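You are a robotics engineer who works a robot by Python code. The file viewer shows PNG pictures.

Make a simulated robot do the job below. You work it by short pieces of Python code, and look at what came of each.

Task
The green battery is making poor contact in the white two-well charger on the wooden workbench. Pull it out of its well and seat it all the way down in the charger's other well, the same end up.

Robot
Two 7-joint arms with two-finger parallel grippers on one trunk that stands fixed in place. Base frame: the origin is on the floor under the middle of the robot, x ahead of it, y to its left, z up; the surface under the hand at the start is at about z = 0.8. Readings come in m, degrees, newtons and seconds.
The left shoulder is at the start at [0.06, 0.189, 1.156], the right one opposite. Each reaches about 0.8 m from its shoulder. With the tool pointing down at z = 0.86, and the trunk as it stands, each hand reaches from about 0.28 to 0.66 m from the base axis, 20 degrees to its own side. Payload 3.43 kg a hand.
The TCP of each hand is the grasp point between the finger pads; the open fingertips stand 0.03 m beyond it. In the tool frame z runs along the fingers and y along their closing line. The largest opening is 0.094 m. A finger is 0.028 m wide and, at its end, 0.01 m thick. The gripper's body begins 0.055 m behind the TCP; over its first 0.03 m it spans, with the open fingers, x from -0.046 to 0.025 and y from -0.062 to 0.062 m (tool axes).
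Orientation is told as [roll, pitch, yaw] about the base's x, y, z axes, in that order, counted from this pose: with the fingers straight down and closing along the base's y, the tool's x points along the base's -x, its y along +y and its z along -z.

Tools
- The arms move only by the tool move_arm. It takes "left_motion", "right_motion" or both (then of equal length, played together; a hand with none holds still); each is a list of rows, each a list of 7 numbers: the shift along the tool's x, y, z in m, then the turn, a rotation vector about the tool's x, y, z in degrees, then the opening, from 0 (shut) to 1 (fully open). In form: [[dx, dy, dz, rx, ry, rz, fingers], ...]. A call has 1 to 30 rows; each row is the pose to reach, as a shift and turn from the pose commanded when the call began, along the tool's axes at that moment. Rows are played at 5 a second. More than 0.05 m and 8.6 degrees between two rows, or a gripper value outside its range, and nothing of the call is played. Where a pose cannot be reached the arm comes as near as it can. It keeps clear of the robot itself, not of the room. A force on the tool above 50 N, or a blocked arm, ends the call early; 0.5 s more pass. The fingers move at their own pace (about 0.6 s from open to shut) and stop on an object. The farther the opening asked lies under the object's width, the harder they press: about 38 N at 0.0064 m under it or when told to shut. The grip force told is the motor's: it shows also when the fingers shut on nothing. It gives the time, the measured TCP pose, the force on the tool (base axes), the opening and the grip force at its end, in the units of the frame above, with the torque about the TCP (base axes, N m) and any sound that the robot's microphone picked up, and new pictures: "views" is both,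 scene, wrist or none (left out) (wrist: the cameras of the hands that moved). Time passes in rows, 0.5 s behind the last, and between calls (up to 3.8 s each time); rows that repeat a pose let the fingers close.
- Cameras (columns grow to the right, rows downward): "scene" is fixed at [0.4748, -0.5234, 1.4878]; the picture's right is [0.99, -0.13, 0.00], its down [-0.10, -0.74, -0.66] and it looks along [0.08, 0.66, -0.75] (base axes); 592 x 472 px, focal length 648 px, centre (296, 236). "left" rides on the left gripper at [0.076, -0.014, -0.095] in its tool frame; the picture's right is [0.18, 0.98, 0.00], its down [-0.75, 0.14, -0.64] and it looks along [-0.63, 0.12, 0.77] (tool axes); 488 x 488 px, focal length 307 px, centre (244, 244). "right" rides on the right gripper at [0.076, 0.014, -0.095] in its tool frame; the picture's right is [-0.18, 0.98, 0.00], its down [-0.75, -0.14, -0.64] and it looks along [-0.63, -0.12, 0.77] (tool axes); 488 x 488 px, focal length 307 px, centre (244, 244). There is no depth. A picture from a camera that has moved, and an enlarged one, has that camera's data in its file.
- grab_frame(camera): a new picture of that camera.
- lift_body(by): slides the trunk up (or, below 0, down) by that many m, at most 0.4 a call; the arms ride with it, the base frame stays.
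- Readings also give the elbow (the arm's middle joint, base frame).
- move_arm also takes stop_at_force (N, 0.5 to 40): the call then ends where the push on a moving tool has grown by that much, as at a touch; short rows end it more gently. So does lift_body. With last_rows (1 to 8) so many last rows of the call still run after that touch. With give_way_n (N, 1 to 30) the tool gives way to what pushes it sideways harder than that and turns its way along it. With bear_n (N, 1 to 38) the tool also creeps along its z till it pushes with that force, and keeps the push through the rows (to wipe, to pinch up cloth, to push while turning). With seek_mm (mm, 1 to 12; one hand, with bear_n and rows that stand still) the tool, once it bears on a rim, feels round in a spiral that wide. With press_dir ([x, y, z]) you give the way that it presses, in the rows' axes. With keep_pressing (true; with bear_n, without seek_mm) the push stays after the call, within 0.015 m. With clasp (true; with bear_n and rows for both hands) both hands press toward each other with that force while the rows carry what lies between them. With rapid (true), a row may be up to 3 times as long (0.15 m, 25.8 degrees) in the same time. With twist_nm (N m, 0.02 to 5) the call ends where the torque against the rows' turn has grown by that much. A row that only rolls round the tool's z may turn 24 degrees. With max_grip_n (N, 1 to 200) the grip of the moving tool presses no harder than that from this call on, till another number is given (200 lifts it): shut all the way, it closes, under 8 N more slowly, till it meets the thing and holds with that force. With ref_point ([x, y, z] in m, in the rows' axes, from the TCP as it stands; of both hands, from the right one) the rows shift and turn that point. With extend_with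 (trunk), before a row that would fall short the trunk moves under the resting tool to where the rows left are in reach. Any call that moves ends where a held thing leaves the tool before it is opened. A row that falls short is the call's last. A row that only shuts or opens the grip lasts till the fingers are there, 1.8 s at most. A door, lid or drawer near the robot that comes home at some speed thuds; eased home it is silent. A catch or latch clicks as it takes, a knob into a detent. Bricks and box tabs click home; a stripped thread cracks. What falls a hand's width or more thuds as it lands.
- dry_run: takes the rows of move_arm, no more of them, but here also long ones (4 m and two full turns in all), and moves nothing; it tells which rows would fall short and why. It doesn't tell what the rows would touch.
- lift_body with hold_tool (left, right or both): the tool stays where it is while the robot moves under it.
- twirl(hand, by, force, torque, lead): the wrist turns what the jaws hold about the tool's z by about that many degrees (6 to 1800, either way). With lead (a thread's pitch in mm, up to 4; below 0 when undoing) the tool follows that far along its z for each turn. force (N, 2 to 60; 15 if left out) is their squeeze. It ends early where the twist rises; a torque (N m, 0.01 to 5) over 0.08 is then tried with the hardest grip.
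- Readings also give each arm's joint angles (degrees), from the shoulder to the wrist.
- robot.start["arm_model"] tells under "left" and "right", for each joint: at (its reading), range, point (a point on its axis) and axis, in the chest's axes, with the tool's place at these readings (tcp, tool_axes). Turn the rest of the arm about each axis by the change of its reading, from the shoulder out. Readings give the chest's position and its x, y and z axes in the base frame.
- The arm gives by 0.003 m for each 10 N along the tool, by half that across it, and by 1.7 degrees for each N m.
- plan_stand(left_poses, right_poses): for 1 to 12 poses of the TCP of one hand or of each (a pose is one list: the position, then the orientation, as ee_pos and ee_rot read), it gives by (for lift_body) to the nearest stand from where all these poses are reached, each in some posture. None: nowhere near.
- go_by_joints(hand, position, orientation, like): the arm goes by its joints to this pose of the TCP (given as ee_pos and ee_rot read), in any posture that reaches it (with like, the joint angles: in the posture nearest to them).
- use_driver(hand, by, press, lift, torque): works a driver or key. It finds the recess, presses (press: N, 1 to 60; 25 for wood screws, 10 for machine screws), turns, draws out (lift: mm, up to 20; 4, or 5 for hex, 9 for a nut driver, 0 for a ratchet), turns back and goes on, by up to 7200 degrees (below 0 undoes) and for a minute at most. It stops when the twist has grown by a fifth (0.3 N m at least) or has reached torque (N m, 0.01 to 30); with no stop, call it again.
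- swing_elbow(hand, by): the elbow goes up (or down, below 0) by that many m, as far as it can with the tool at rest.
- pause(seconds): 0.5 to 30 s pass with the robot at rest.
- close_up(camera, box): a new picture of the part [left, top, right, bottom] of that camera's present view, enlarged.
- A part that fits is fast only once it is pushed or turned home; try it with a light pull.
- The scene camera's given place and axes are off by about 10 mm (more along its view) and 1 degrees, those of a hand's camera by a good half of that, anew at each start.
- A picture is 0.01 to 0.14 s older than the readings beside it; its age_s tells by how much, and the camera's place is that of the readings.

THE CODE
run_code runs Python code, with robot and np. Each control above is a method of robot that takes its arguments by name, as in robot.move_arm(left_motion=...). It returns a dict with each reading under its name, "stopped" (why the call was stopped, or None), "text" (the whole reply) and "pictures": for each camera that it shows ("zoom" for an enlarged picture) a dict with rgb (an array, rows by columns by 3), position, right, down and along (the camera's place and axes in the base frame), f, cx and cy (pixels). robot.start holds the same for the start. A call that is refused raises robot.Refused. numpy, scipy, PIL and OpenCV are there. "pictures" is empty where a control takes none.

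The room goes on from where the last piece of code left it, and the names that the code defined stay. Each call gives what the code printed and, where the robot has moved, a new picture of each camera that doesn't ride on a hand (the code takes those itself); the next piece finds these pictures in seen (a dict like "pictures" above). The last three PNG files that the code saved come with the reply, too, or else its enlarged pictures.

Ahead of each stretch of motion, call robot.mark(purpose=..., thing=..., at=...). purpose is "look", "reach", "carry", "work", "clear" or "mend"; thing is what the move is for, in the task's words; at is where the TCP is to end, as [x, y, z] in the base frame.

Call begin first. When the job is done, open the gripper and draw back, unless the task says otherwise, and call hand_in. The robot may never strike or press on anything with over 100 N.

Request:
begin()

```text
The code runs in /workdir/runs/start0.
clock: 0.0
left_ee_pos: [0.404, 0.0856, 1.074]
left_ee_rot: [0.0, 0.1, 0.0]
left_wrist_force: [-0.1, -0.6, 0.2]
left_wrist_torque: [0.0, -0.02, -0.02]
left_opening: 0.0942
left_grasp_force: 0.0
left_joint angles: [-16.8, 11.8, 15.3, 105.4, 0.0, 47.4, 16.8]
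left_elbow: [0.189, 0.152, 1.4384]
right_ee_pos: [0.4768, -0.2654, 1.0751]
right_ee_rot: [0.0, 0.1, 0.0]
right_wrist_force: [-0.4, -1.1, -0.6]
right_wrist_torque: [-0.05, -0.03, 0.0]
right_opening: 0.0941
right_grasp_force: 0.0
right_joint angles: [10.3, 23.5, 11.2, 91.2, 0.0, 54.1, -10.3]
right_elbow: [0.2376, -0.2219, 1.4116]
trunk travel left (down, up): [-0.728, 0.262]
chest position: [0.0012, -0.0004, 1.1553]
chest axes: [[1.0, 0.0004, -0.0016], [-0.0004, 1.0, 0.0005], [0.0016, -0.0005, 1.0]]
at 0 s; pictures: scene
```

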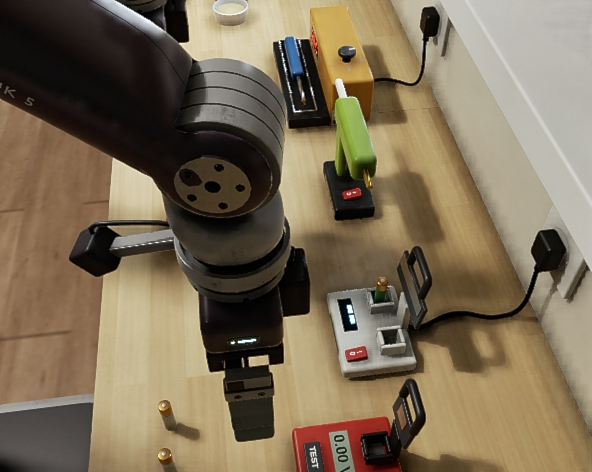

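```python
from PIL import Image
print(robot.start.keys())
r=robot.close_up(camera="scene", box=[310,230,450,390])
Image.fromarray(r['pictures']['zoom']['rgb']).save('a.png')
print(r['text'])
z=r['pictures']['zoom']; print({k:v for k,v in z.items() if k!='rgb'})
r=robot.grab_frame(camera="right")
Image.fromarray(r['pictures']['right']['rgb']).save('b.png')
R0=r['pictures']['right']; print({k:v for k,v in R0.items() if k!='rgb'})
r=robot.grab_frame(camera="left")
Image.fromarray(r['pictures']['left']['rgb']).save('c.png')
L0=r['pictures']['left']
print(robot.start['arm_model'])
```

```text
dict_keys(['stopped', 'text', 'clock', 'left_ee_pos', 'left_ee_rot', 'left_wrist_force', 'left_wrist_torque', 'left_opening', 'left_grasp_force', 'left_joint angles', 'left_elbow', 'right_ee_pos', 'right_ee_rot', 'right_wrist_force', 'right_wrist_torque', 'right_opening', 'right_grasp_force', 'right_joint angles', 'right_elbow', 'trunk travel left (down, up)', 'chest position', 'chest axes', 'pictures', 'arm_model'])
2.95 times; it has an f, cx and cy of its own
{'position': array([ 0.4748, -0.5234,  1.4878]), 'right': array([ 0.9919, -0.1268,  0.    ]), 'down': array([-0.0951, -0.7439, -0.6615]), 'along': array([ 0.0839,  0.6561, -0.75  ]), 'f': 1912.8, 'cx': 48.2, 'cy': 17.7, 'age_s': 0.038}
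{'position': array([ 0.4015, -0.2525,  1.1706]), 'right': array([ 1.841e-01,  9.829e-01, -2.000e-04]), 'down': array([ 0.7545, -0.1412,  0.6409]), 'along': array([ 0.63  , -0.1182, -0.7675]), 'f': 307.3, 'cx': 244.0, 'cy': 244.0, 'age_s': 0.046}
{'left': {'at': [-16.76, 11.8, 15.29, 105.44, -0.02, 47.44, 16.79], 'range': [[-129.0, 129.0], [-18.0, 155.0], [-26.0, 95.0], [2.0, 147.0], [-164.0, 164.0], [-115.0, 55.0], [-172.0, 172.0]], 'point': [[0.0583, 0.1893, -0.0996], [0.0582, 0.1894, 0.0004], [0.089, 0.1801, 0.1559], [0.1876, 0.1504, 0.2816], [0.2712, 0.1253, 0.2488], [0.4012, 0.0861, 0.1247], [0.4013, 0.0861, 0.0547]], 'axis': [[-0.0016, 0.0005, 1.0], [0.2883, 0.9575, 0.0], [0.2883, 0.9575, 0.0], [0.2883, 0.9575, 0.0], [-0.7067, 0.2128, 0.6748], [0.2885, 0.9575, 0.0002], [-0.0021, 0.0004, 1.0]], 'slides': [False, False, False, False, False, False, False], 'tcp': [0.4016, 0.086, -0.0803], 'tool_axes': [[-1.0, -0.0004, -0.0021], [-0.0004, 1.0, -0.0004], [0.0021, -0.0004, -1.0]]}, 'right': {'at': [10.34, 23.49, 11.21, 91.18, -0.01, 54.08, -10.35], 'range': [[-129.0, 129.0], [-18.0, 155.0], [-26.0, 95.0], [2.0, 147.0], [-164.0, 164.0], [-115.0, 55.0], [-172.0, 172.0]], 'point': [[0.0583, -0.1883, -0.0994], [0.0582, -0.1883, 0.0006], [0.1202, -0.1996, 0.1463], [0.237, -0.2208, 0.2573], [0.326, -0.2371, 0.2348], [0.4728, -0.2639, 0.1272], [0.4729, -0.2639, 0.0572]], 'axis': [[0.0016, -0.0005, -1.0], [0.1794, 0.9838, -0.0002], [0.1794, 0.9838, -0.0002], [0.1794, 0.9838, -0.0002], [0.7979, -0.1456, -0.5849], [0.1793, 0.9838, -0.0003], [0.0021, -0.0007, -1.0]], 'slides': [False, False, False, False, False, False, False], 'tcp': [0.4732, -0.264, -0.0778], 'tool_axes': [[-1.0, -0.0003, -0.0021], [-0.0003, 1.0, -0.0007], [0.0021, -0.0007, -1.0]]}}
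at 0 s; pictures: a.png, b.png, c.png
```

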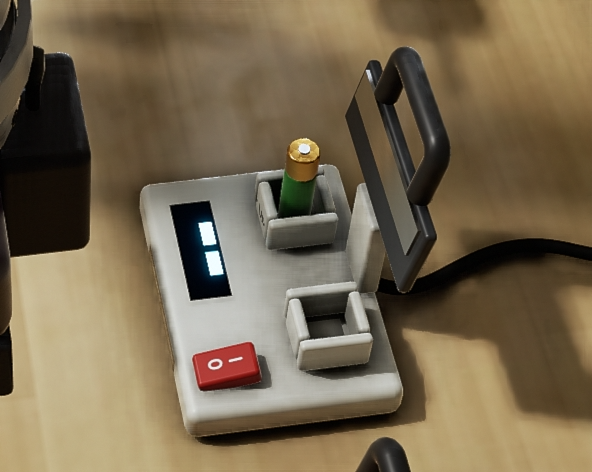

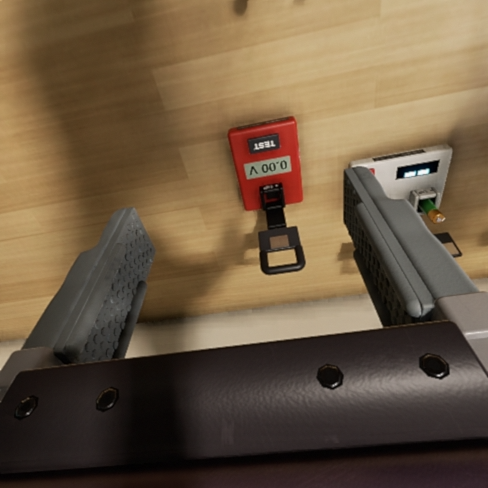

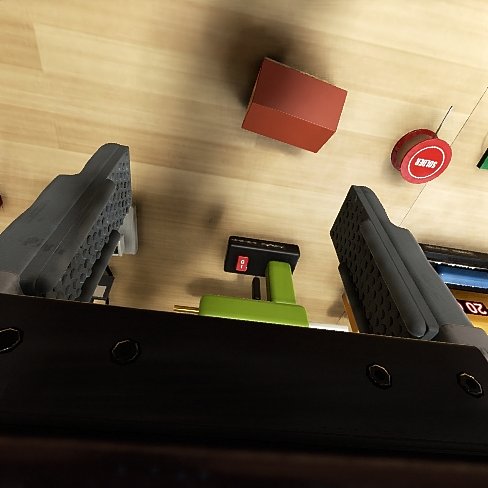

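```python
def cu(cam,box,name):
    r=robot.close_up(camera=cam, box=box); z=r['pictures']['zoom']
    Image.fromarray(z['rgb']).save(name); print(name,z['rgb'].shape,{k:v for k,v in z.items() if k in('f','cx','cy')}); return z
S1=cu("scene",[355,265,425,321],'a.png')
S2=cu("scene",[360,310,430,366],'b.png')
Z1=cu("right",[385,165,475,255],'c.png')
def ray(p,u,v):
    d=np.array(p['along'])+np.array(p['right'])*(u-p['cx'])/p['f']+np.array(p['down'])*(v-p['cy'])/p['f']
    return np.array(p['position']),d/np.linalg.norm(d)
def tri(*rs):
    A=np.zeros((3,3));b=np.zeros(3)
    for o,d in rs:
        M=np.eye(3)-np.outer(d,d);A+=M;b+=M@o
    x=np.linalg.solve(A,b)
    return x,[float(np.linalg.norm(np.cross(x-o,d))) for o,d in rs]
def atz(p,u,v,z):
    o,d=ray(p,u,v);return o+d*(z-o[2])/d[2]
def proj(p,x):
    q=np.array(x)-p['position'];w=q@p['along'];return np.array([p['cx']+p['f']*(q@p['right'])/w,p['cy']+p['f']*(q@p['down'])/w])
```

```text
a.png (472, 592, 3) {'f': 5465.1, 'cx': -496.3, 'cy': -244.4}
b.png (472, 592, 3) {'f': 5465.1, 'cx': -538.4, 'cy': -623.7}
c.png (488, 488, 3) {'f': 1666.3, 'cx': -764.5, 'cy': 428.4}
at 0 s; pictures: a.png, b.png, c.png
```

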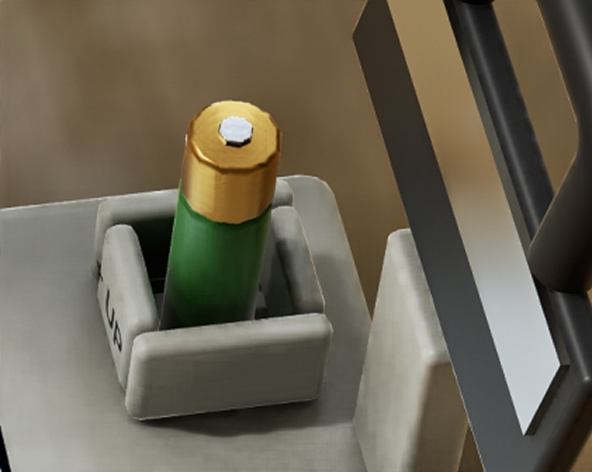

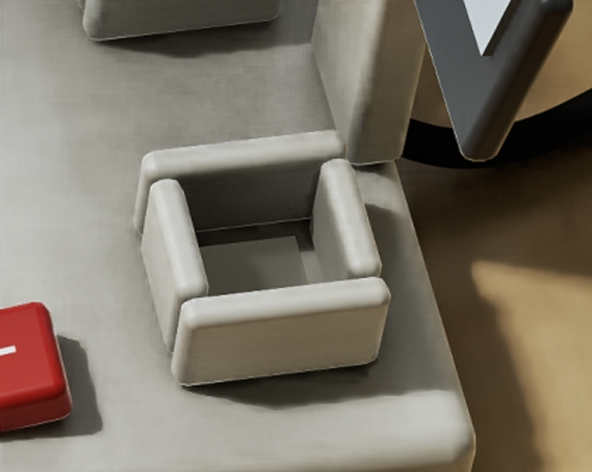

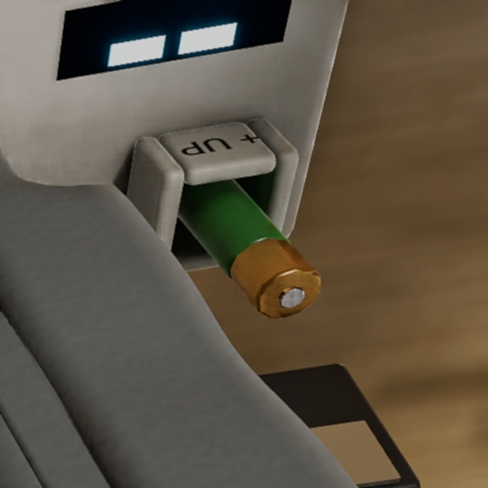

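```python
print('tip',tri(ray(S1,236,128),ray(Z1,293,298)))
# near-robot wall top, both ends
print('wall -x top +y end',tri(ray(S1,120,230),ray(Z1,268,166)))
print('wall -y top -x end',tri(ray(S1,143,343),ray(Z1,174,174)))
print('wall +y top -x end',tri(ray(S1,108,204),ray(Z1,288,155)))
S0=robot.start['pictures']['scene']
S3=cu("scene",[315,240,455,390],'a.png')
Z2=cu("right",[335,130,475,270],'b.png')
Z3=cu("left",[70,185,170,315],'c.png')
```

```text
tip (array([ 0.6327838 , -0.08048051,  0.89358713]), [0.002564632519695524, 0.0025646325196955117])
wall -x top +y end (array([ 0.6205157 , -0.07437599,  0.86409026]), [0.0026022089280586178, 0.002602208928058597])
wall -y top -x end (array([ 0.62047315, -0.09228521,  0.86171222]), [0.00265821378628218, 0.0026582137862820785])
wall +y top -x end (array([ 0.61988232, -0.06928231,  0.86262885]), [0.002038662857932944, 0.002038662857933046])
a.png (472, 592, 3) {'f': 2040.3, 'cx': 15.9, 'cy': -12.6}
b.png (488, 488, 3) {'f': 1071.2, 'cx': -317.2, 'cy': 397.4}
c.png (488, 488, 3) {'f': 1153.6, 'cx': 709.5, 'cy': 221.5}
at 0 s; pictures: a.png, b.png, c.png
```

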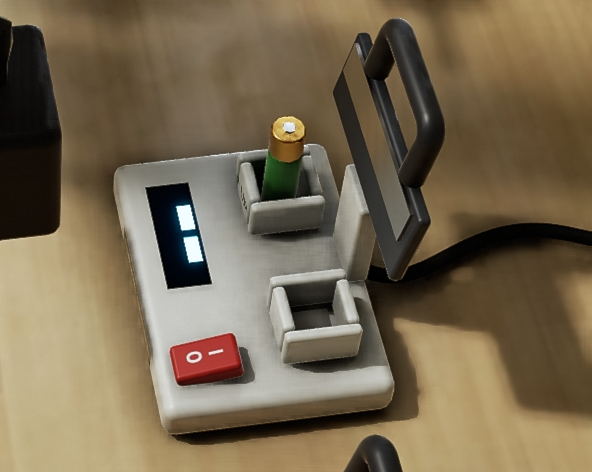

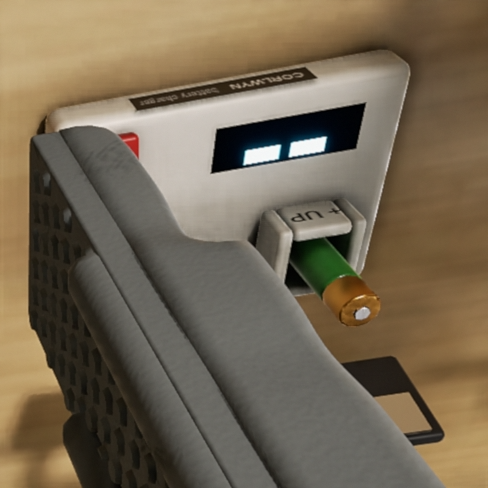

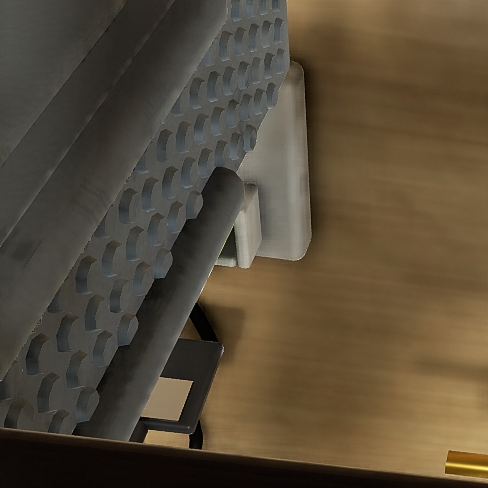

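```python
np.set_printoptions(precision=4,suppress=True)
print('lid hinge +y',tri(ray(S3,334,90),ray(Z2,394,357)), tri(ray(S3,334,90),ray(Z2,394,357),ray(Z3,222,344)))
print('lid top +y',tri(ray(S3,360,35),ray(Z2,442,432)), tri(ray(S3,360,35),ray(Z2,442,432),ray(Z3,194,428)))
print('lid top +y LR',tri(ray(Z2,442,432),ray(Z3,194,428)))
print('disp',tri(ray(S3,146,187),ray(Z2,366,103)),tri(ray(S3,188,183),ray(Z2,357,148)),tri(ray(S3,168,289),ray(Z2,217,129)),tri(ray(S3,212,285),ray(Z2,211,173)))
for n,(p,pts) in dict(w1=(S1,[(108,204),(285,183),(322,324),(143,343)]),w2=(S2,[(152,160),(338,138),(380,290),(190,310)])).items():
    P=np.array([atz(p,u,v,0.863) for u,v in pts]);print(n,P,P.mean(0))
print(atz(S3,427,220,0.95),atz(S3,388,272,0.90))
```

```text
lid hinge +y (array([ 0.6526, -0.0668,  0.8943]), [0.002206785383963795, 0.0022067853839638665]) (array([ 0.6633, -0.0516,  0.8742]), [0.005316424207160305, 0.006926215414114716, 0.003160210777231956])
lid top +y (array([ 0.6586, -0.0662,  0.9244]), [0.0022182693593651714, 0.002218269359365236]) (array([ 0.6695, -0.0515,  0.9072]), [0.005824666565661503, 0.006295577572315593, 0.003138707515556811])
lid top +y LR (array([ 0.677 , -0.0501,  0.9043]), [0.0030335699340379627, 0.0030335699340378456])
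disp (array([ 0.5838, -0.0692,  0.8492]), [0.0028051316646298405, 0.002805131664629821]) (array([ 0.6005, -0.0681,  0.8477]), [0.0030133719394371933, 0.003013371939437168]) (array([ 0.5851, -0.1138,  0.8467]), [0.0034360161710023417, 0.0034360161710022923]) (array([ 0.6018, -0.1133,  0.8457]), [0.003521274268115758, 0.003521274268115772])
w1 [[ 0.6191 -0.072   0.863 ]
 [ 0.6449 -0.0716  0.863 ]
 [ 0.6446 -0.0963  0.863 ]
 [ 0.6192 -0.0963  0.863 ]] [ 0.6319 -0.084   0.863 ]
w2 [[ 0.6194 -0.1289  0.863 ]
 [ 0.6452 -0.1287  0.863 ]
 [ 0.6452 -0.1528  0.863 ]
 [ 0.6195 -0.1526  0.863 ]] [ 0.6323 -0.1408  0.863 ]
[ 0.6526 -0.1678  0.95  ] [ 0.6503 -0.1541  0.9   ]
at 0 s; pictures: none, as the robot has not moved
```

```python
from scipy.spatial.transform import Rotation as Rot, Slerp
B=np.diag([-1.,1,-1])
def Rm(rpy): return Rot.from_euler('xyz',rpy,degrees=True).as_matrix()@B
cmd=dict(p=np.array(robot.start['right_ee_pos']),R=Rm(robot.start['right_ee_rot']),g=1.0)
def row(p,R,g):
    return list(cmd['R'].T@(np.array(p)-cmd['p']))+list(Rot.from_matrix(cmd['R'].T@R).as_rotvec(degrees=True))+[float(g)]
def line(p,R,g,n,ease=True):
    s=Slerp([0,1],Rot.from_matrix([cmd['R'],R]));out=[]
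    for i in range(1,n+1):
        t=i/n
        if ease: t=0.5*t+0.5*(3*t*t-2*t**3)
        t=min(t,1.0)
        out.append((cmd['p']+(np.array(p)-cmd['p'])*t,s(t).as_matrix(),cmd['g']+(g-cmd['g'])*t))
    return out
def show(r):
    for k in ['stopped','clock','right_ee_pos','right_ee_rot','right_wrist_force','right_wrist_torque','right_opening','right_grasp_force']: print(k,r.get(k))
def play(poses,**kw):
    r=robot.move_arm(right_motion=[row(*q) for q in poses],**kw)
    cmd['p'],cmd['R'],cmd['g']=np.array(poses[-1][0]),poses[-1][1],poses[-1][2]
    print('\n'.join(l for l in r['text'].split('\n') if not l.startswith(('left','chest','trunk'))))
    return r
for z in (0.94,0.95,0.96,0.97): print(z,atz(S3,397,24,z),atz(S3,434,125,z))
Rg=Rm([0,-25,0])
print(robot.dry_run(right_motion=[row(*q) for q in line([0.585,-0.082,0.965],Rg,0.42,9)]+[row([0.622,-0.082,0.885],Rg,0.4),row([0.622,-0.082,0.93],Rg,0.4),row([0.622,-0.14,0.93],Rg,0.4),row([0.622,-0.14,0.885],Rg,0.4)])['text'])
```

```text
0.94 [ 0.6671 -0.0783  0.94  ] [ 0.6683 -0.1236  0.94  ]
0.95 [ 0.6636 -0.0864  0.95  ] [ 0.6648 -0.1309  0.95  ]
0.96 [ 0.6601 -0.0945  0.96  ] [ 0.6613 -0.1382  0.96  ]
0.97 [ 0.6566 -0.1027  0.97  ] [ 0.6577 -0.1455  0.97  ]
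every row is in reach
at 0 s; pictures: scene
```

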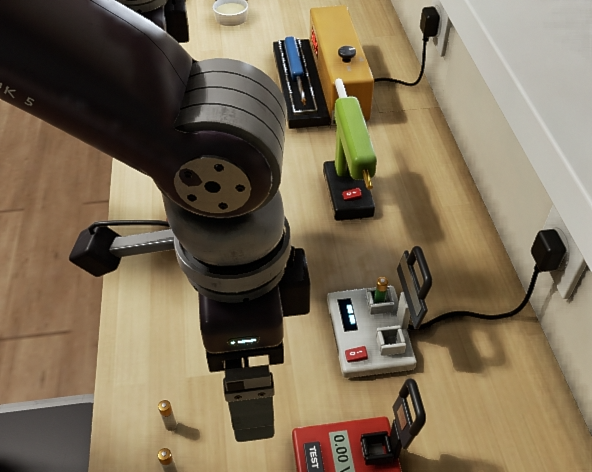

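```python
robot.mark(purpose="reach",thing="green battery",at=[0.619,-0.082,0.898])
r=play(line([0.592,-0.082,0.955],Rg,0.42,10),views="wrist")
R1=r['pictures']['right']; Image.fromarray(R1['rgb']).save('a.png')
c=proj(R1,[0.632,-0.11,0.87]);print(c)
Z4=cu("right",[int(c[0]-110),int(c[1]-110),int(c[0]+110),int(c[1]+110)],'b.png')
S4=cu("scene",[315,215,455,365],'c.png')
```

```text
clock: 3.1
right_ee_pos: [0.5911, -0.0807, 0.9567]
right_ee_rot: [-0.2, -25.1, 0.2]
right_wrist_force: [0.3, -0.3, -0.4]
right_wrist_torque: [-0.01, 0.0, 0.0]
right_opening: 0.0391
right_grasp_force: 0.1
right_joint angles: [-13.6, 38.6, 21.4, 80.2, -21.1, 16.2, 32.5]
right_elbow: [0.3069, -0.13, 1.3295]
right joints allow a turn about the tool's z of: [140.0, -210.0]
[203.522  152.1424]
b.png (488, 488, 3) {'f': 681.7, 'cx': 334.9, 'cy': 448.1}
c.png (472, 592, 3) {'f': 2040.3, 'cx': 15.9, 'cy': 66.1}
at 3 s; pictures: scene, a.png, b.png, c.png
```

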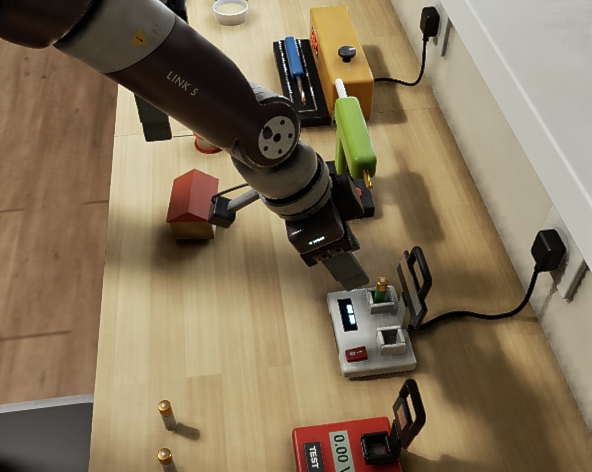

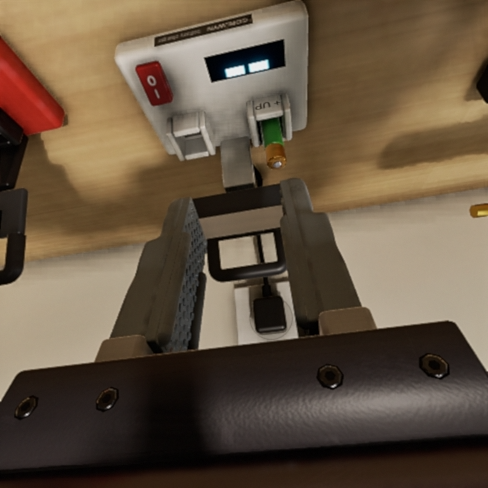

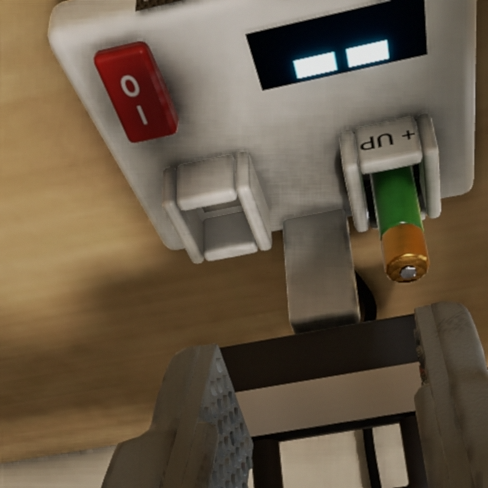

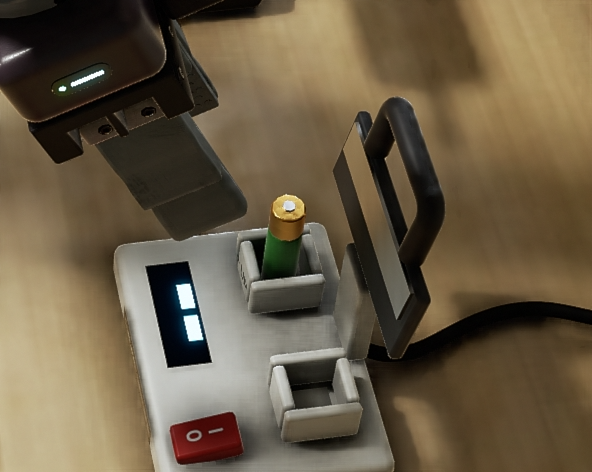

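```python
st1=r
Z5=cu("right",[228,85,318,175],'a.png')
Z6=cu("right",[148,92,238,182],'b.png')
Z7=cu("right",[155,150,335,330],'c.png')
print(tri(ray(Z4,408,273),ray(Z1,293,298)),tri(ray(Z4,408,273),ray(S1,236,128)))
```

```text
a.png (488, 488, 3) {'f': 1666.3, 'cx': 86.8, 'cy': 862.1}
b.png (488, 488, 3) {'f': 1666.3, 'cx': 520.5, 'cy': 824.2}
c.png (488, 488, 3) {'f': 833.1, 'cx': 241.3, 'cy': 254.8}
(array([ 0.652 , -0.0644,  0.8735]), [0.000549202475071926, 0.0005492024750720012]) (array([ 0.6388, -0.0678,  0.8797]), [0.00510285804879843, 0.005102858048798452])
at 3 s; pictures: a.png, b.png, c.png
```

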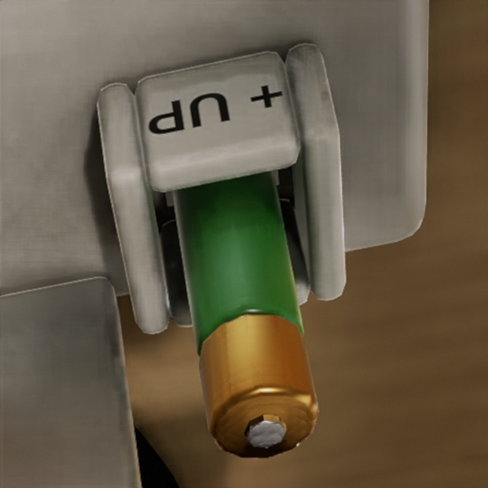

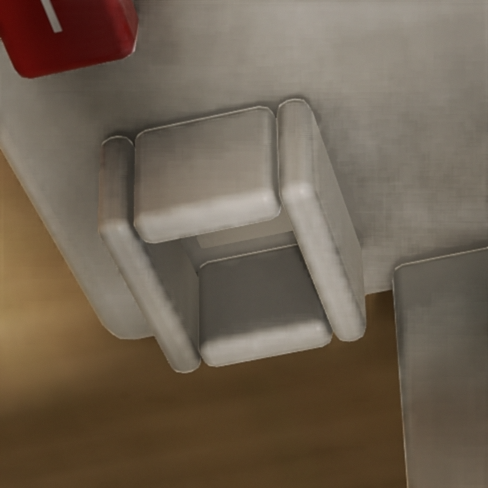

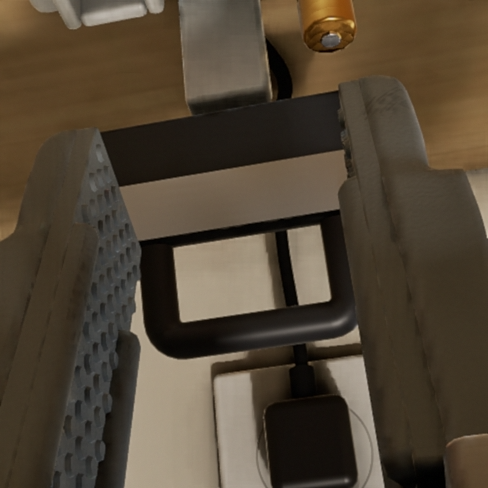

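```python
S5=cu("scene",[310,235,390,299],'a.png')
S6=cu("scene",[315,285,415,365],'b.png')
Z8=cu("right",[125,0,315,190],'c.png')
```

```text
a.png (472, 592, 3) {'f': 4782.0, 'cx': -102.2, 'cy': 7.4}
b.png (472, 592, 3) {'f': 3825.6, 'cx': -111.1, 'cy': -289.1}
c.png (488, 488, 3) {'f': 789.3, 'cx': 305.6, 'cy': 626.7}
at 3 s; pictures: a.png, b.png, c.png
```

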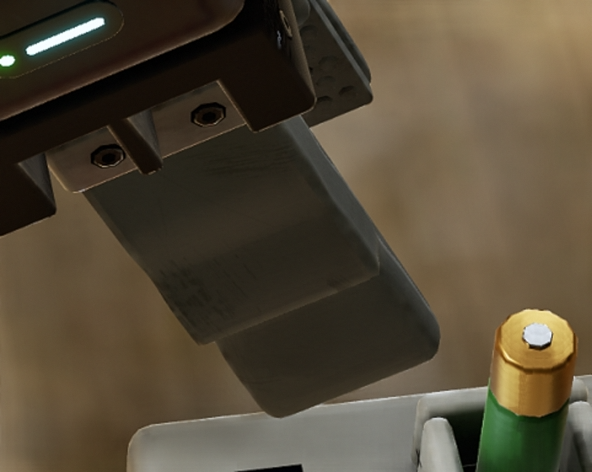

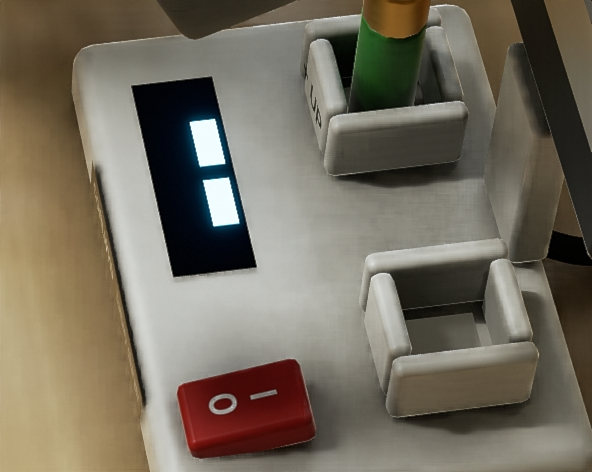

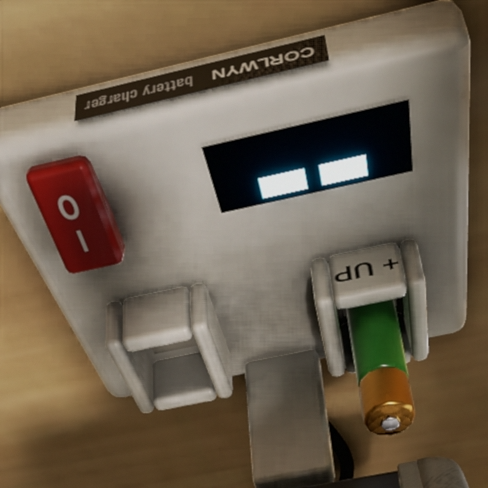

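```python
def crop(p,box,s,name):
    im=Image.fromarray(p['rgb']).crop(box); im=im.resize((im.width*s,im.height*s),Image.BICUBIC)
    a=(255*(np.array(im)/255.)**0.7).astype(np.uint8); Image.fromarray(a).save(name)
    q=dict(p);q['rgb']=a;q['f']=p['f']*s;q['cx']=(p['cx']-box[0])*s;q['cy']=(p['cy']-box[1])*s;return q
C1=crop(S0,(205,360,295,450),7,'a.png')
C2=crop(R0,(100,100,400,290),3,'b.png')
C3=crop(R1,(0,300,488,450),2,'c.png')
```

```text
at 3 s; pictures: a.png, b.png, c.png
```

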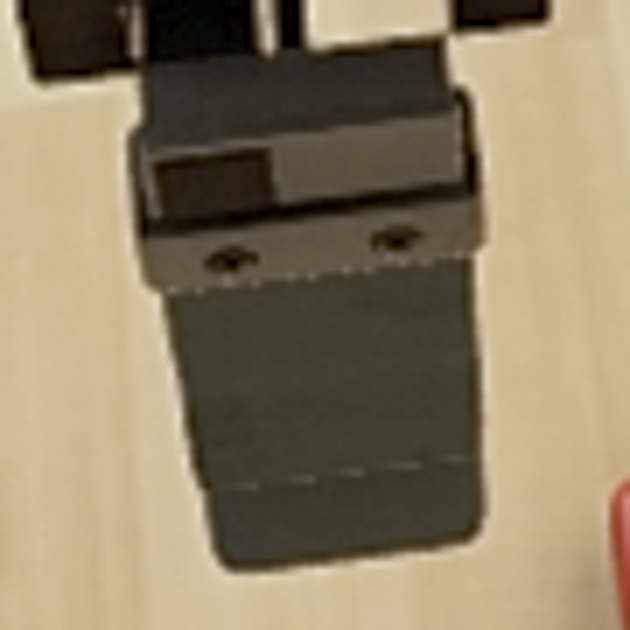

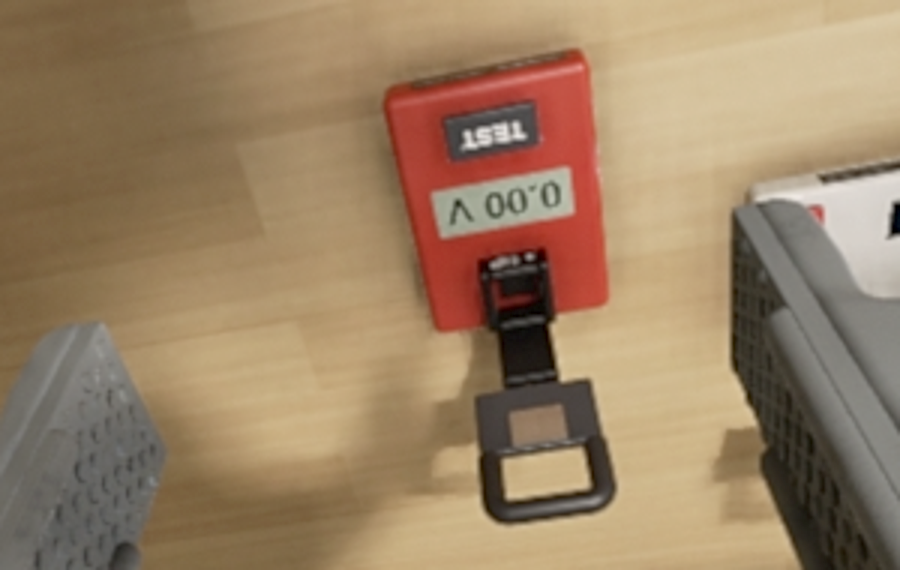

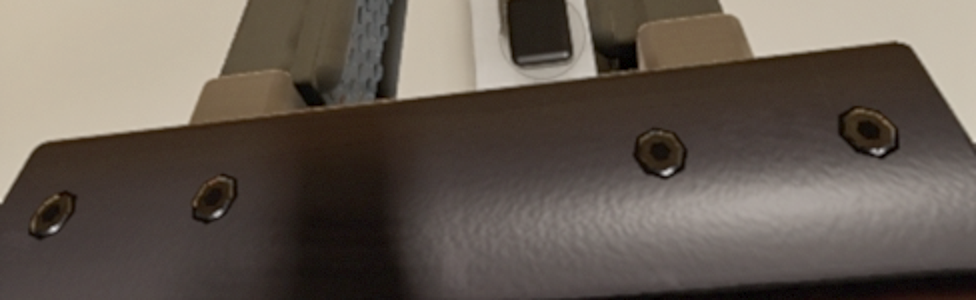

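```python
from scipy.optimize import least_squares
st0=robot.start
def tool(st): return np.array(st['right_ee_pos']),Rm(st['right_ee_rot'])
def camM(p): return np.array([p['right'],p['down'],p['along']]).T
# parameters: name -> (initial, prior sigma)
P={}
def par(n,v,s): P[n]=(np.atleast_1d(np.array(v,float)),np.ones(np.size(v))*np.array(s,float))
par('st',[0,0,0],[.008,.008,.015]);par('sr',[0,0,0],np.radians(.8));par('sk',0,.02);par('sf',0,.005)
par('wt',[0,0,0],[.004,.004,.006]);par('wr',[0,0,0],np.radians(.5));par('wk',0,.02);par('wf',0,.005)
par('o',[.645,-.095,.83],1);par('yaw',0,1)   # charger frame: between wells, on the top face
par('dx',[-.05,-.032],1);par('dy',[0,.046],1);par('bar',[-.04,-.034,.011,.022,.025,.036],1)
par('tip',[0,.03,.046],1);par('wl',[.03,.0135,.0125,.016],1);par('O',[-.043,-.034,.006],1)
par('scr',[.02,.025,.046,-.06],1);par('ft',[.014,.010,.03],[.001,.001,.001]);par('fs',[.008,.02,-.035],1)
par('fi',[.013,0,.029],[.001,.001,.001]);par('fj',[-.013,0,.029],[.001,.001,.001])
par('lab',[-.06,-.033,.033,-.006,-.016],1)
def ch(V,q): return V['o']+Rot.from_euler('z',V['yaw'][0]).apply(q)
def tl(st,q): p,R=tool(st);return p+R@np.array(q)
def prj(V,p,c,x):
    q=camM(p).T@(x-p['position'])
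    q=Rot.from_rotvec(V[c+'r']).apply(q-V[c+'t']); n=q[:2]/q[2]; n=n*(1+V[c+'k'][0]*(n@n))*(1+V[c+'f'][0])
    return np.array([p['cx'],p['cy']])+p['f']*n
OB=[]
def ob(name,p,c,fn,uv,s): OB.append((name,p,c,fn,np.array(uv,float),s*p['f']/(648 if c=='s' else 307.3)))
D=lambda i,j:(lambda V:ch(V,[V['dx'][i],V['dy'][j],0]))
for (i,j),a,b,c_ in [((0,1),(132,86),(366,103),(409,100)),((1,1),(212,77),(357,148),(412,171)),((0,0),(173,276.5),(217,129),(202,147)),((1,0),(257,267),(211,173),(222,212))]:
    ob('d',S6,'s',D(i,j),a,.25);ob('d',Z2,'w',D(i,j),b,.4);ob('d',Z8,'w',D(i,j),c_,.4)
T=lambda V:ch(V,V['tip'])
ob('tip',S1,'s',T,(236,128),.25);ob('tip',Z1,'w',T,(293,298),.4);ob('tip',Z5,'w',T,(266,433),.4)
O=lambda V:ch(V,V['O'])
ob('O',S6,'s',O,(223,404),.25);ob('O',Z8,'w',O,(69,207),.4)
W=lambda w,sx,sy:(lambda V:ch(V,[sx*V['wl'][1],w*V['wl'][0]+sy*V['wl'][2],V['wl'][3]]))
for (sx,sy),a,b,c_,d in [((-1,1),(110,203),(153,159),(321,138),(298,193)),((1,1),(283,184),(335,138),(329,291),(350,333)),((1,-1),(321,322),(379,288),(152,325),(185,366)),((-1,-1),(144,342),(191,309),(124,175),(115,233))]:
    ob('w1',S1,'s',W(1,sx,sy),a,.5);ob('w2',S2,'s',W(-1,sx,sy),b,.5);ob('w1',Z5,'w',W(1,sx,sy),c_,1);ob('w2',Z6,'w',W(-1,sx,sy),d,1)
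for k,sg,uv in [(2,-1,(52,215)),(1,-1,(214,198)),(1,1,(660,152)),(2,1,(868,131))]:
    ob('scr',C3,'w',(lambda k,sg:lambda V:tl(st1,[V['scr'][0],sg*V['scr'][k],V['scr'][3]]))(k,sg),uv,.7)
F=lambda st,key,sx,sy:(lambda V:tl(st,[sx*V[key][0],sy*(st['right_opening']/2+V[key][1]),V[key][2]]))
ob('ft',S5,'s',F(st1,'ft',1,-1),(272,423),.7);ob('ft',S5,'s',F(st1,'ft',-1,-1),(450,351),.7)
ob('ft',C1,'s',F(st0,'ft',1,-1),(219,577),1);ob('ft',C1,'s',F(st0,'ft',-1,-1),(487,545),1)
ob('fs',S5,'s',F(st1,'fs',1,-1),(108,156),.4);ob('fs',S5,'s',F(st1,'fs',-1,-1),(208,115),.4)
ob('fs',C1,'s',F(st0,'fs',1,-1),(232,260),.6);ob('fs',C1,'s',F(st0,'fs',-1,-1),(398,240),.6)
ob('fi',Z7,'w',F(st1,'fi',1,-1),(98,130),1);ob('fi',Z7,'w',F(st1,'fi',1,1),(340,84),1)
ob('fi',C2,'w',F(st0,'fi',1,-1),(103,323),1);ob('fi',C2,'w',F(st0,'fi',1,1),(733,207),1)
ob('fj',C2,'w',F(st0,'fj',1,-1),(166,452),1.5);ob('fj',C2,'w',F(st0,'fj',1,1),(732,362),2);ob('fj',Z7,'w',F(st1,'fj',1,-1),(142,252),2)
def solve():
    names=list(P);x0=np.concatenate([P[n][0] for n in names]);sg=np.concatenate([P[n][1] for n in names])
    def un(x):
        V={};i=0
        for n in names: k=len(P[n][0]);V[n]=x[i:i+k];i+=k
        return V
    def res(x):
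        V=un(x);return np.concatenate([(prj(V,p,c,fn(V))-uv)/s for _,p,c,fn,uv,s in OB]+[(x-x0)/sg])
    s=least_squares(res,x0,x_scale=0.01);C=np.linalg.inv(s.jac.T@s.jac)
    return un(s.x),un(np.sqrt(np.diag(C))),s
V,E,s=solve()
for n in V: print(n,V[n],E[n])
print([(o[0],o[2],np.round(s.fun[2*i:2*i+2],1).tolist()) for i,o in enumerate(OB)])
print('tip',T(V),'w1',ch(V,[0,V['wl'][0],V['wl'][3]]),'w2',ch(V,[0,-V['wl'][0],V['wl'][3]]),np.degrees(V['yaw']))
```

```text
st [ 0.0072  0.0002 -0.0123] [0.0015 0.0031 0.0039]
sr [-0.0095 -0.0015 -0.0109] [0.0037 0.0026 0.0045]
sk [0.0014] [0.0196]
sf [0.0015] [0.0048]
wt [ 0.0035 -0.0051 -0.001 ] [0.0004 0.0009 0.0013]
wr [-0.0084  0.0027 -0.0124] [0.0031 0.0024 0.0018]
wk [-0.003] [0.0071]
wf [-0.0007] [0.0044]
o [ 0.649  -0.0894  0.8183] [0.0009 0.0004 0.0012]
yaw [-0.0034] [0.0039]
dx [-0.0518 -0.0341] [0.0004 0.0004]
dy [-0.0051  0.0448] [0.0003 0.0004]
bar [-0.04  -0.034  0.011  0.022  0.025  0.036] [1. 1. 1. 1. 1. 1.]
tip [0.0002 0.03   0.0501] [0.0004 0.0004 0.0006]
wl [0.0302 0.0135 0.0127 0.017 ] [0.0002 0.0002 0.0002 0.0005]
O [-0.0483 -0.0404  0.0057] [0.0004 0.0004 0.0005]
scr [ 0.0275  0.0204  0.0372 -0.0665] [0.0011 0.0004 0.0007 0.001 ]
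ft [0.0142 0.0109 0.0307] [0.0004 0.0008 0.0009]
fs [ 0.0075  0.0184 -0.0491] [0.0002 0.0019 0.002 ]
fi [0.0131 0.0009 0.0287] [0.0007 0.0004 0.0009]
fj [-0.0137  0.0008  0.0284] [0.0008 0.0006 0.0009]
lab [-0.06  -0.033  0.033 -0.006 -0.016] [1. 1. 1. 1. 1.]
[('d', 's', [0.1, -0.0]), ('d', 'w', [0.4, -0.4]), ('d', 'w', [-0.3, 0.0]), ('d', 's', [0.0, 0.0]), ('d', 'w', [-0.5, 0.5]), ('d', 'w', [0.3, -0.3]), ('d', 's', [0.4, -0.1]), ('d', 'w', [-0.1, -0.4]), ('d', 'w', [0.2, 0.0]), ('d', 's', [-0.2, -0.2]), ('d', 'w', [0.1, 0.2]), ('d', 'w', [-0.4, 0.1]), ('tip', 's', [0.0, 0.0]), ('tip', 'w', [0.0, -0.1]), ('tip', 'w', [-0.0, 0.0]), ('O', 's', [0.3, -0.3]), ('O', 'w', [-0.2, -0.2]), ('w1', 's', [-0.5, 0.9]), ('w2', 's', [-0.2, 0.0]), ('w1', 'w', [0.6, 0.4]), ('w2', 'w', [0.1, 0.2]), ('w1', 's', [-0.2, 0.8]), ('w2', 's', [0.0, -0.0]), ('w1', 'w', [0.5, 0.3]), ('w2', 'w', [0.3, 0.1]), ('w1', 's', [0.1, 0.1]), ('w2', 's', [-0.2, -0.2]), ('w1', 'w', [0.4, 0.3]), ('w2', 'w', [-0.2, -0.1]), ('w1', 's', [-0.1, 0.2]), ('w2', 's', [0.1, 0.1]), ('w1', 'w', [0.5, 0.8]), ('w2', 'w', [-0.3, -0.3]), ('scr', 'w', [0.1, -0.2]), ('scr', 'w', [-0.1, 0.2]), ('scr', 'w', [-0.1, 0.3]), ('scr', 'w', [0.1, -0.2]), ('ft', 's', [-0.3, -0.1]), ('ft', 's', [-0.8, 0.4]), ('ft', 's', [-0.3, -0.1]), ('ft', 's', [0.1, -0.6]), ('fs', 's', [0.3, -0.5]), ('fs', 's', [0.3, -0.6]), ('fs', 's', [0.1, 0.5]), ('fs', 's', [-0.0, 0.3]), ('fi', 'w', [1.3, -0.2]), ('fi', 'w', [1.6, 0.6]), ('fi', 'w', [-1.3, -0.7]), ('fi', 'w', [-1.6, 0.2]), ('fj', 'w', [-0.4, -0.3]), ('fj', 'w', [-0.8, -0.3]), ('fj', 'w', [0.5, -0.0])]
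tip [ 0.6493 -0.0594  0.8684] w1 [ 0.6491 -0.0592  0.8352] w2 [ 0.6489 -0.1195  0.8352] [-0.195]
at 3 s; pictures: none, as the robot has not moved
```

```python
def cray(p,c,u,v):
    n=np.array([u-p['cx'],v-p['cy']])/p['f']/(1+V[c+'f'][0]); n=n/(1+V[c+'k'][0]*(n@n))
    d=camM(p)@Rot.from_rotvec(V[c+'r']).inv().apply([*n,1]); return p['position']+camM(p)@V[c+'t'],d/np.linalg.norm(d)
def hit(r_,ax,val): o,d=r_;return o+d*(val-o[ax])/d[ax]
print('post foot',hit(cray(Z8,'w',246,360),2,.8183),hit(cray(Z8,'w',319,350),2,.8183))
print('post top',tri(cray(Z4,'w',358,313),cray(S1,'s',392,233)),tri(cray(Z4,'w',290,322),cray(S1,'s',430,357)))
print('lid',tri(cray(S3,'s',334,90),cray(Z2,'w',394,357)),tri(cray(S3,'s',360,35),cray(Z2,'w',442,432)))
print('handle',tri(cray(S4,'s',397,108),cray(Z7,'w',340,315)),tri(cray(S4,'s',432,203),cray(Z7,'w',168,337)))
print('plate',tri(cray(S2,'s',295,236),cray(Z6,'w',292,232)),hit(cray(S2,'s',295,236),2,.8183),hit(cray(Z6,'w',199,248),2,.8183))
print('dia',np.linalg.norm(hit(cray(Z5,'w',199,350),0,.6492)-hit(cray(Z5,'w',304,332),0,.6492)))
```

```text
post foot [ 0.6671 -0.1007  0.8183] [ 0.669  -0.0771  0.8183]
post top (array([ 0.6685, -0.0781,  0.8652]), [0.0007099137253328373, 0.0007099137253327944]) (array([ 0.668 , -0.101 ,  0.8652]), [0.00015440203238286472, 0.00015440203238291947])
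lid (array([ 0.6705, -0.0453,  0.8696]), [0.00018655772921930623, 0.00018655772921936323]) (array([ 0.677 , -0.0451,  0.9022]), [0.0001332655350336157, 0.00013326553503348966])
handle (array([ 0.6818, -0.0676,  0.93  ]), [0.00023957148572586356, 0.00023957148572586326]) (array([ 0.6822, -0.1126,  0.9296]), [0.0009310335480554021, 0.0009310335480555034])
plate (array([ 0.6564, -0.1133,  0.82  ]), [0.00038890972329444956, 0.00038890972329428455]) [ 0.6571 -0.1119  0.8183] [ 0.657  -0.1281  0.8183]
dia 0.013754484658461906
at 3 s; pictures: none, as the robot has not moved
```

```python
G=np.array([0.635,-0.0594,0.874])
off=np.array(st1['right_ee_pos'])-cmd['p']
robot.mark(purpose="reach",thing="green battery",at=G.tolist())
def bez(pts,n,R,g0,g1):
    pts=[np.array(q,float) for q in pts];out=[]
    for i in range(1,n+1):
        t=i/n;t=0.4*t+0.6*(3*t*t-2*t**3);q=pts
        while len(q)>1:q=[a+(b-a)*t for a,b in zip(q,q[1:])]
        out.append((q[0],R,g0+(g1-g0)*min(t,1)))
    return out
e=G-0.6*off
r=play(bez([cmd['p'],e+[-0.015,0,0.055],e+[-0.003,0,0.03],e],9,Rg,0.42,0.34),views="wrist")
st2=r;R2=r['pictures']['right']; Image.fromarray(R2['rgb']).save('a.png')
Z9=cu("right",[60,90,320,350],'b.png')
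S7=cu("scene",[335,240,445,360],'c.png')
print(prj(V,Z9,'w',T(V)))
```

```text
clock: 5.3
right_ee_pos: [0.6342, -0.0588, 0.8757]
right_ee_rot: [-0.3, -25.1, 0.2]
right_wrist_force: [-0.5, -0.5, 1.4]
right_wrist_torque: [0.05, -0.03, 0.0]
right_opening: 0.0331
right_grasp_force: 0.0
right_joint angles: [-15.0, 58.5, 18.0, 62.2, -21.6, 18.0, 34.1]
right_elbow: [0.3504, -0.1112, 1.24]
right joints allow a turn about the tool's z of: [140.0, -210.0]
b.png (488, 488, 3) {'f': 576.8, 'cx': 345.4, 'cy': 289.0}
c.png (472, 592, 3) {'f': 2550.4, 'cx': -73.7, 'cy': -15.7}
[342.1572 309.6471]
at 5 s; pictures: scene, a.png, b.png, c.png
```

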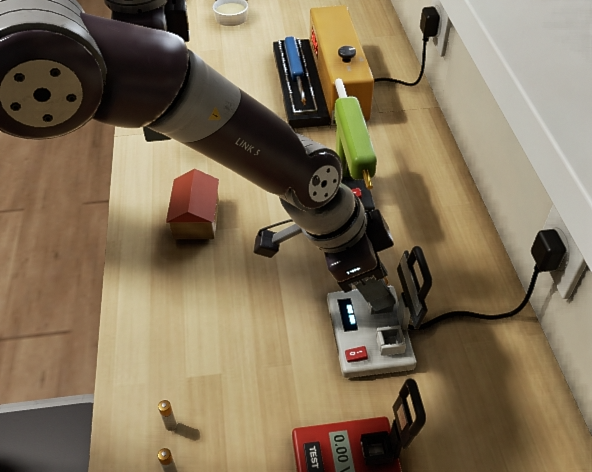

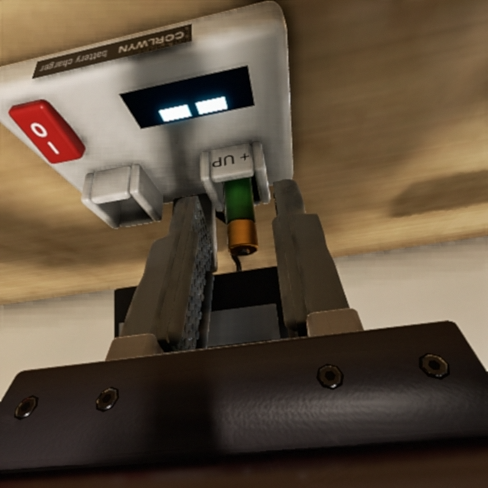

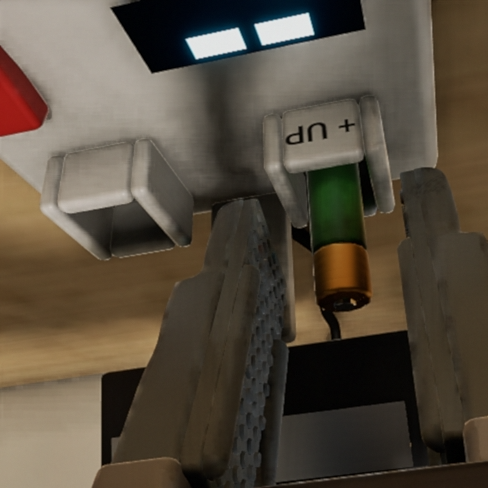

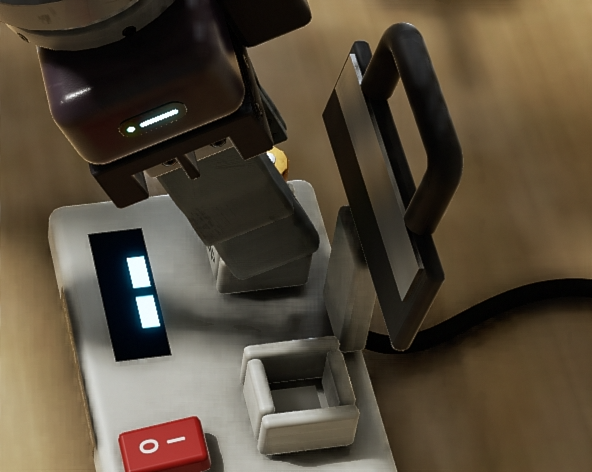

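```python
r=play([(cmd['p'],Rg,0.0)],views="wrist")
st3=r
Z10=cu("right",[170,130,310,270],'b.png')
```

```text
clock: 5.9
right_ee_pos: [0.6346, -0.0599, 0.8756]
right_ee_rot: [-0.3, -25.1, 0.2]
right_wrist_force: [0.1, -0.1, 0.2]
right_mean force: [0.23, -0.29, -0.21]
right_wrist_torque: [0.0, -0.01, -0.06]
right_opening: 0.0128
right_grasp_force: 38.6
right_joint angles: [-14.9, 58.4, 18.0, 62.3, -21.5, 18.0, 33.8]
right_elbow: [0.3504, -0.1112, 1.24]
right joints allow a turn about the tool's z of: [140.0, -210.0]
b.png (488, 488, 3) {'f': 1071.2, 'cx': 257.9, 'cy': 397.4}
at 6 s; pictures: scene, b.png
```

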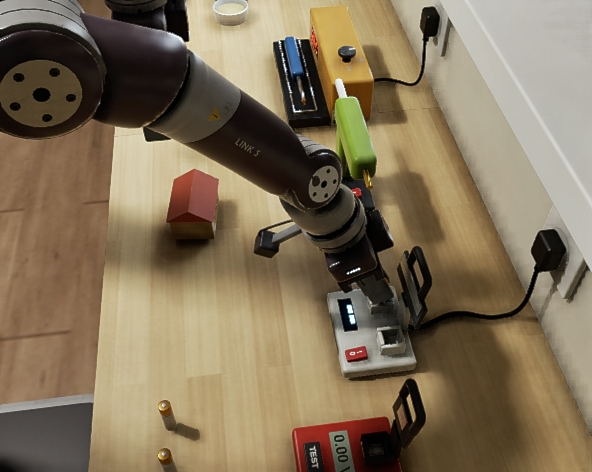

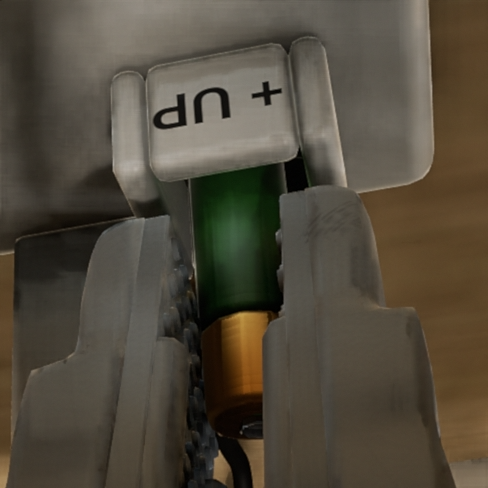

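```python
Gc=cmd['p'].copy()
robot.mark(purpose="work",thing="green battery",at=(np.array(st3['right_ee_pos'])+[0,0,0.032]).tolist())
r=play(line(Gc+[0,0,0.032],Rg,0.0,6),views="wrist")
st4=r
Z11=cu("right",[100,80,310,290],'b.png')
S8=cu("scene",[335,240,445,360],'c.png')
```

```text
clock: 7.4
right_ee_pos: [0.6345, -0.0595, 0.906]
right_ee_rot: [-0.3, -25.1, 0.2]
right_wrist_force: [0.8, -0.5, -1.1]
right_wrist_torque: [0.02, -0.02, -0.01]
right_opening: 0.0128
right_grasp_force: 38.1
right_joint angles: [-14.9, 54.4, 17.2, 64.8, -19.2, 20.2, 31.5]
right_elbow: [0.3415, -0.1144, 1.2636]
right joints allow a turn about the tool's z of: [140.0, -200.0]
b.png (488, 488, 3) {'f': 714.1, 'cx': 334.6, 'cy': 381.1}
c.png (472, 592, 3) {'f': 2550.4, 'cx': -73.7, 'cy': -15.7}
at 7 s; pictures: scene, b.png, c.png
```

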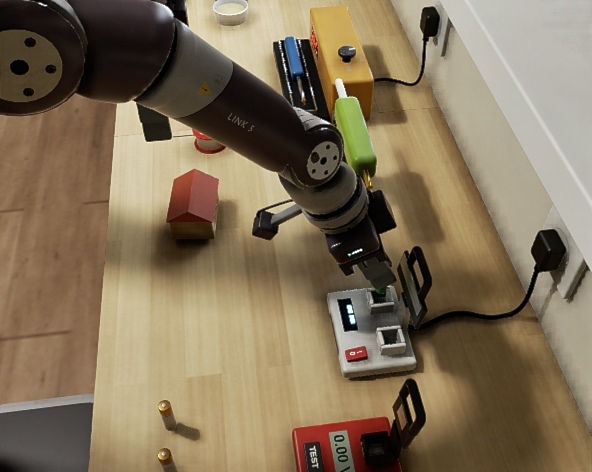

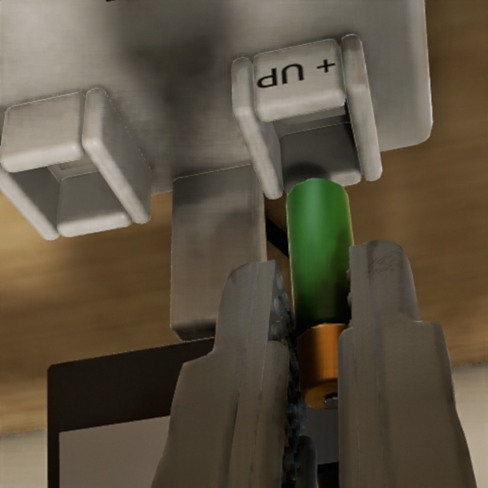

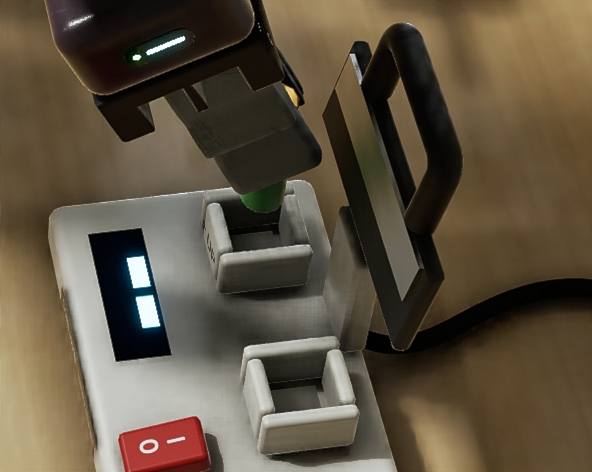

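```python
foot=hit(cray(Z11,'w',316,179),0,.6425);print('foot near edge',foot, 'scene',hit(cray(S8,'s',263,212),1,-0.0594-0.0068))
assert foot[2]>0.843
up2=Gc+[-0.0002,-0.0604,0.029]
robot.mark(purpose="carry",thing="green battery",at=[0.6344,-0.120,0.875])
r=play(bez([cmd['p'],cmd['p']+[0,-0.02,0.003],up2+[0,0.005,0.005],up2],7,Rg,0,0),views="wrist")
st5=r
Z12=cu("right",[160,80,370,290],'b.png')
S9=cu("scene",[345,285,435,375],'c.png')
for z in (0.8183,0.835,0.847):
    print(z,prj(V,Z12,'w',np.array([.6489-.0068,-.1195,z])),prj(V,S9,'s',np.array([.6489,-.1195-.0068,z])))
```

```text
foot near edge [ 0.6425 -0.0582  0.8516] scene [ 0.6479 -0.0662  0.8497]
clock: 9.3
right_ee_pos: [0.634, -0.1199, 0.9031]
right_ee_rot: [-0.3, -25.1, 0.2]
right_wrist_force: [0.5, 0.4, 0.8]
right_wrist_torque: [0.02, 0.01, 0.03]
right_opening: 0.0128
right_grasp_force: 38.3
right_joint angles: [-8.1, 52.4, 17.9, 69.0, -13.3, 16.0, 20.0]
right_elbow: [0.3439, -0.1482, 1.2729]
right joints allow a turn about the tool's z of: [150.0, -190.0]
b.png (488, 488, 3) {'f': 714.1, 'cx': 195.2, 'cy': 381.1}
c.png (472, 592, 3) {'f': 3400.5, 'cx': -197.0, 'cy': -257.0}
0.8183 [162.5733  87.4475] [301.6142 334.6014]
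0.835 [167.3283 140.7175] [309.1404 295.0715]
0.847 [171.0191 182.0621] [314.699  265.8769]
at 9 s; pictures: scene, b.png, c.png
```

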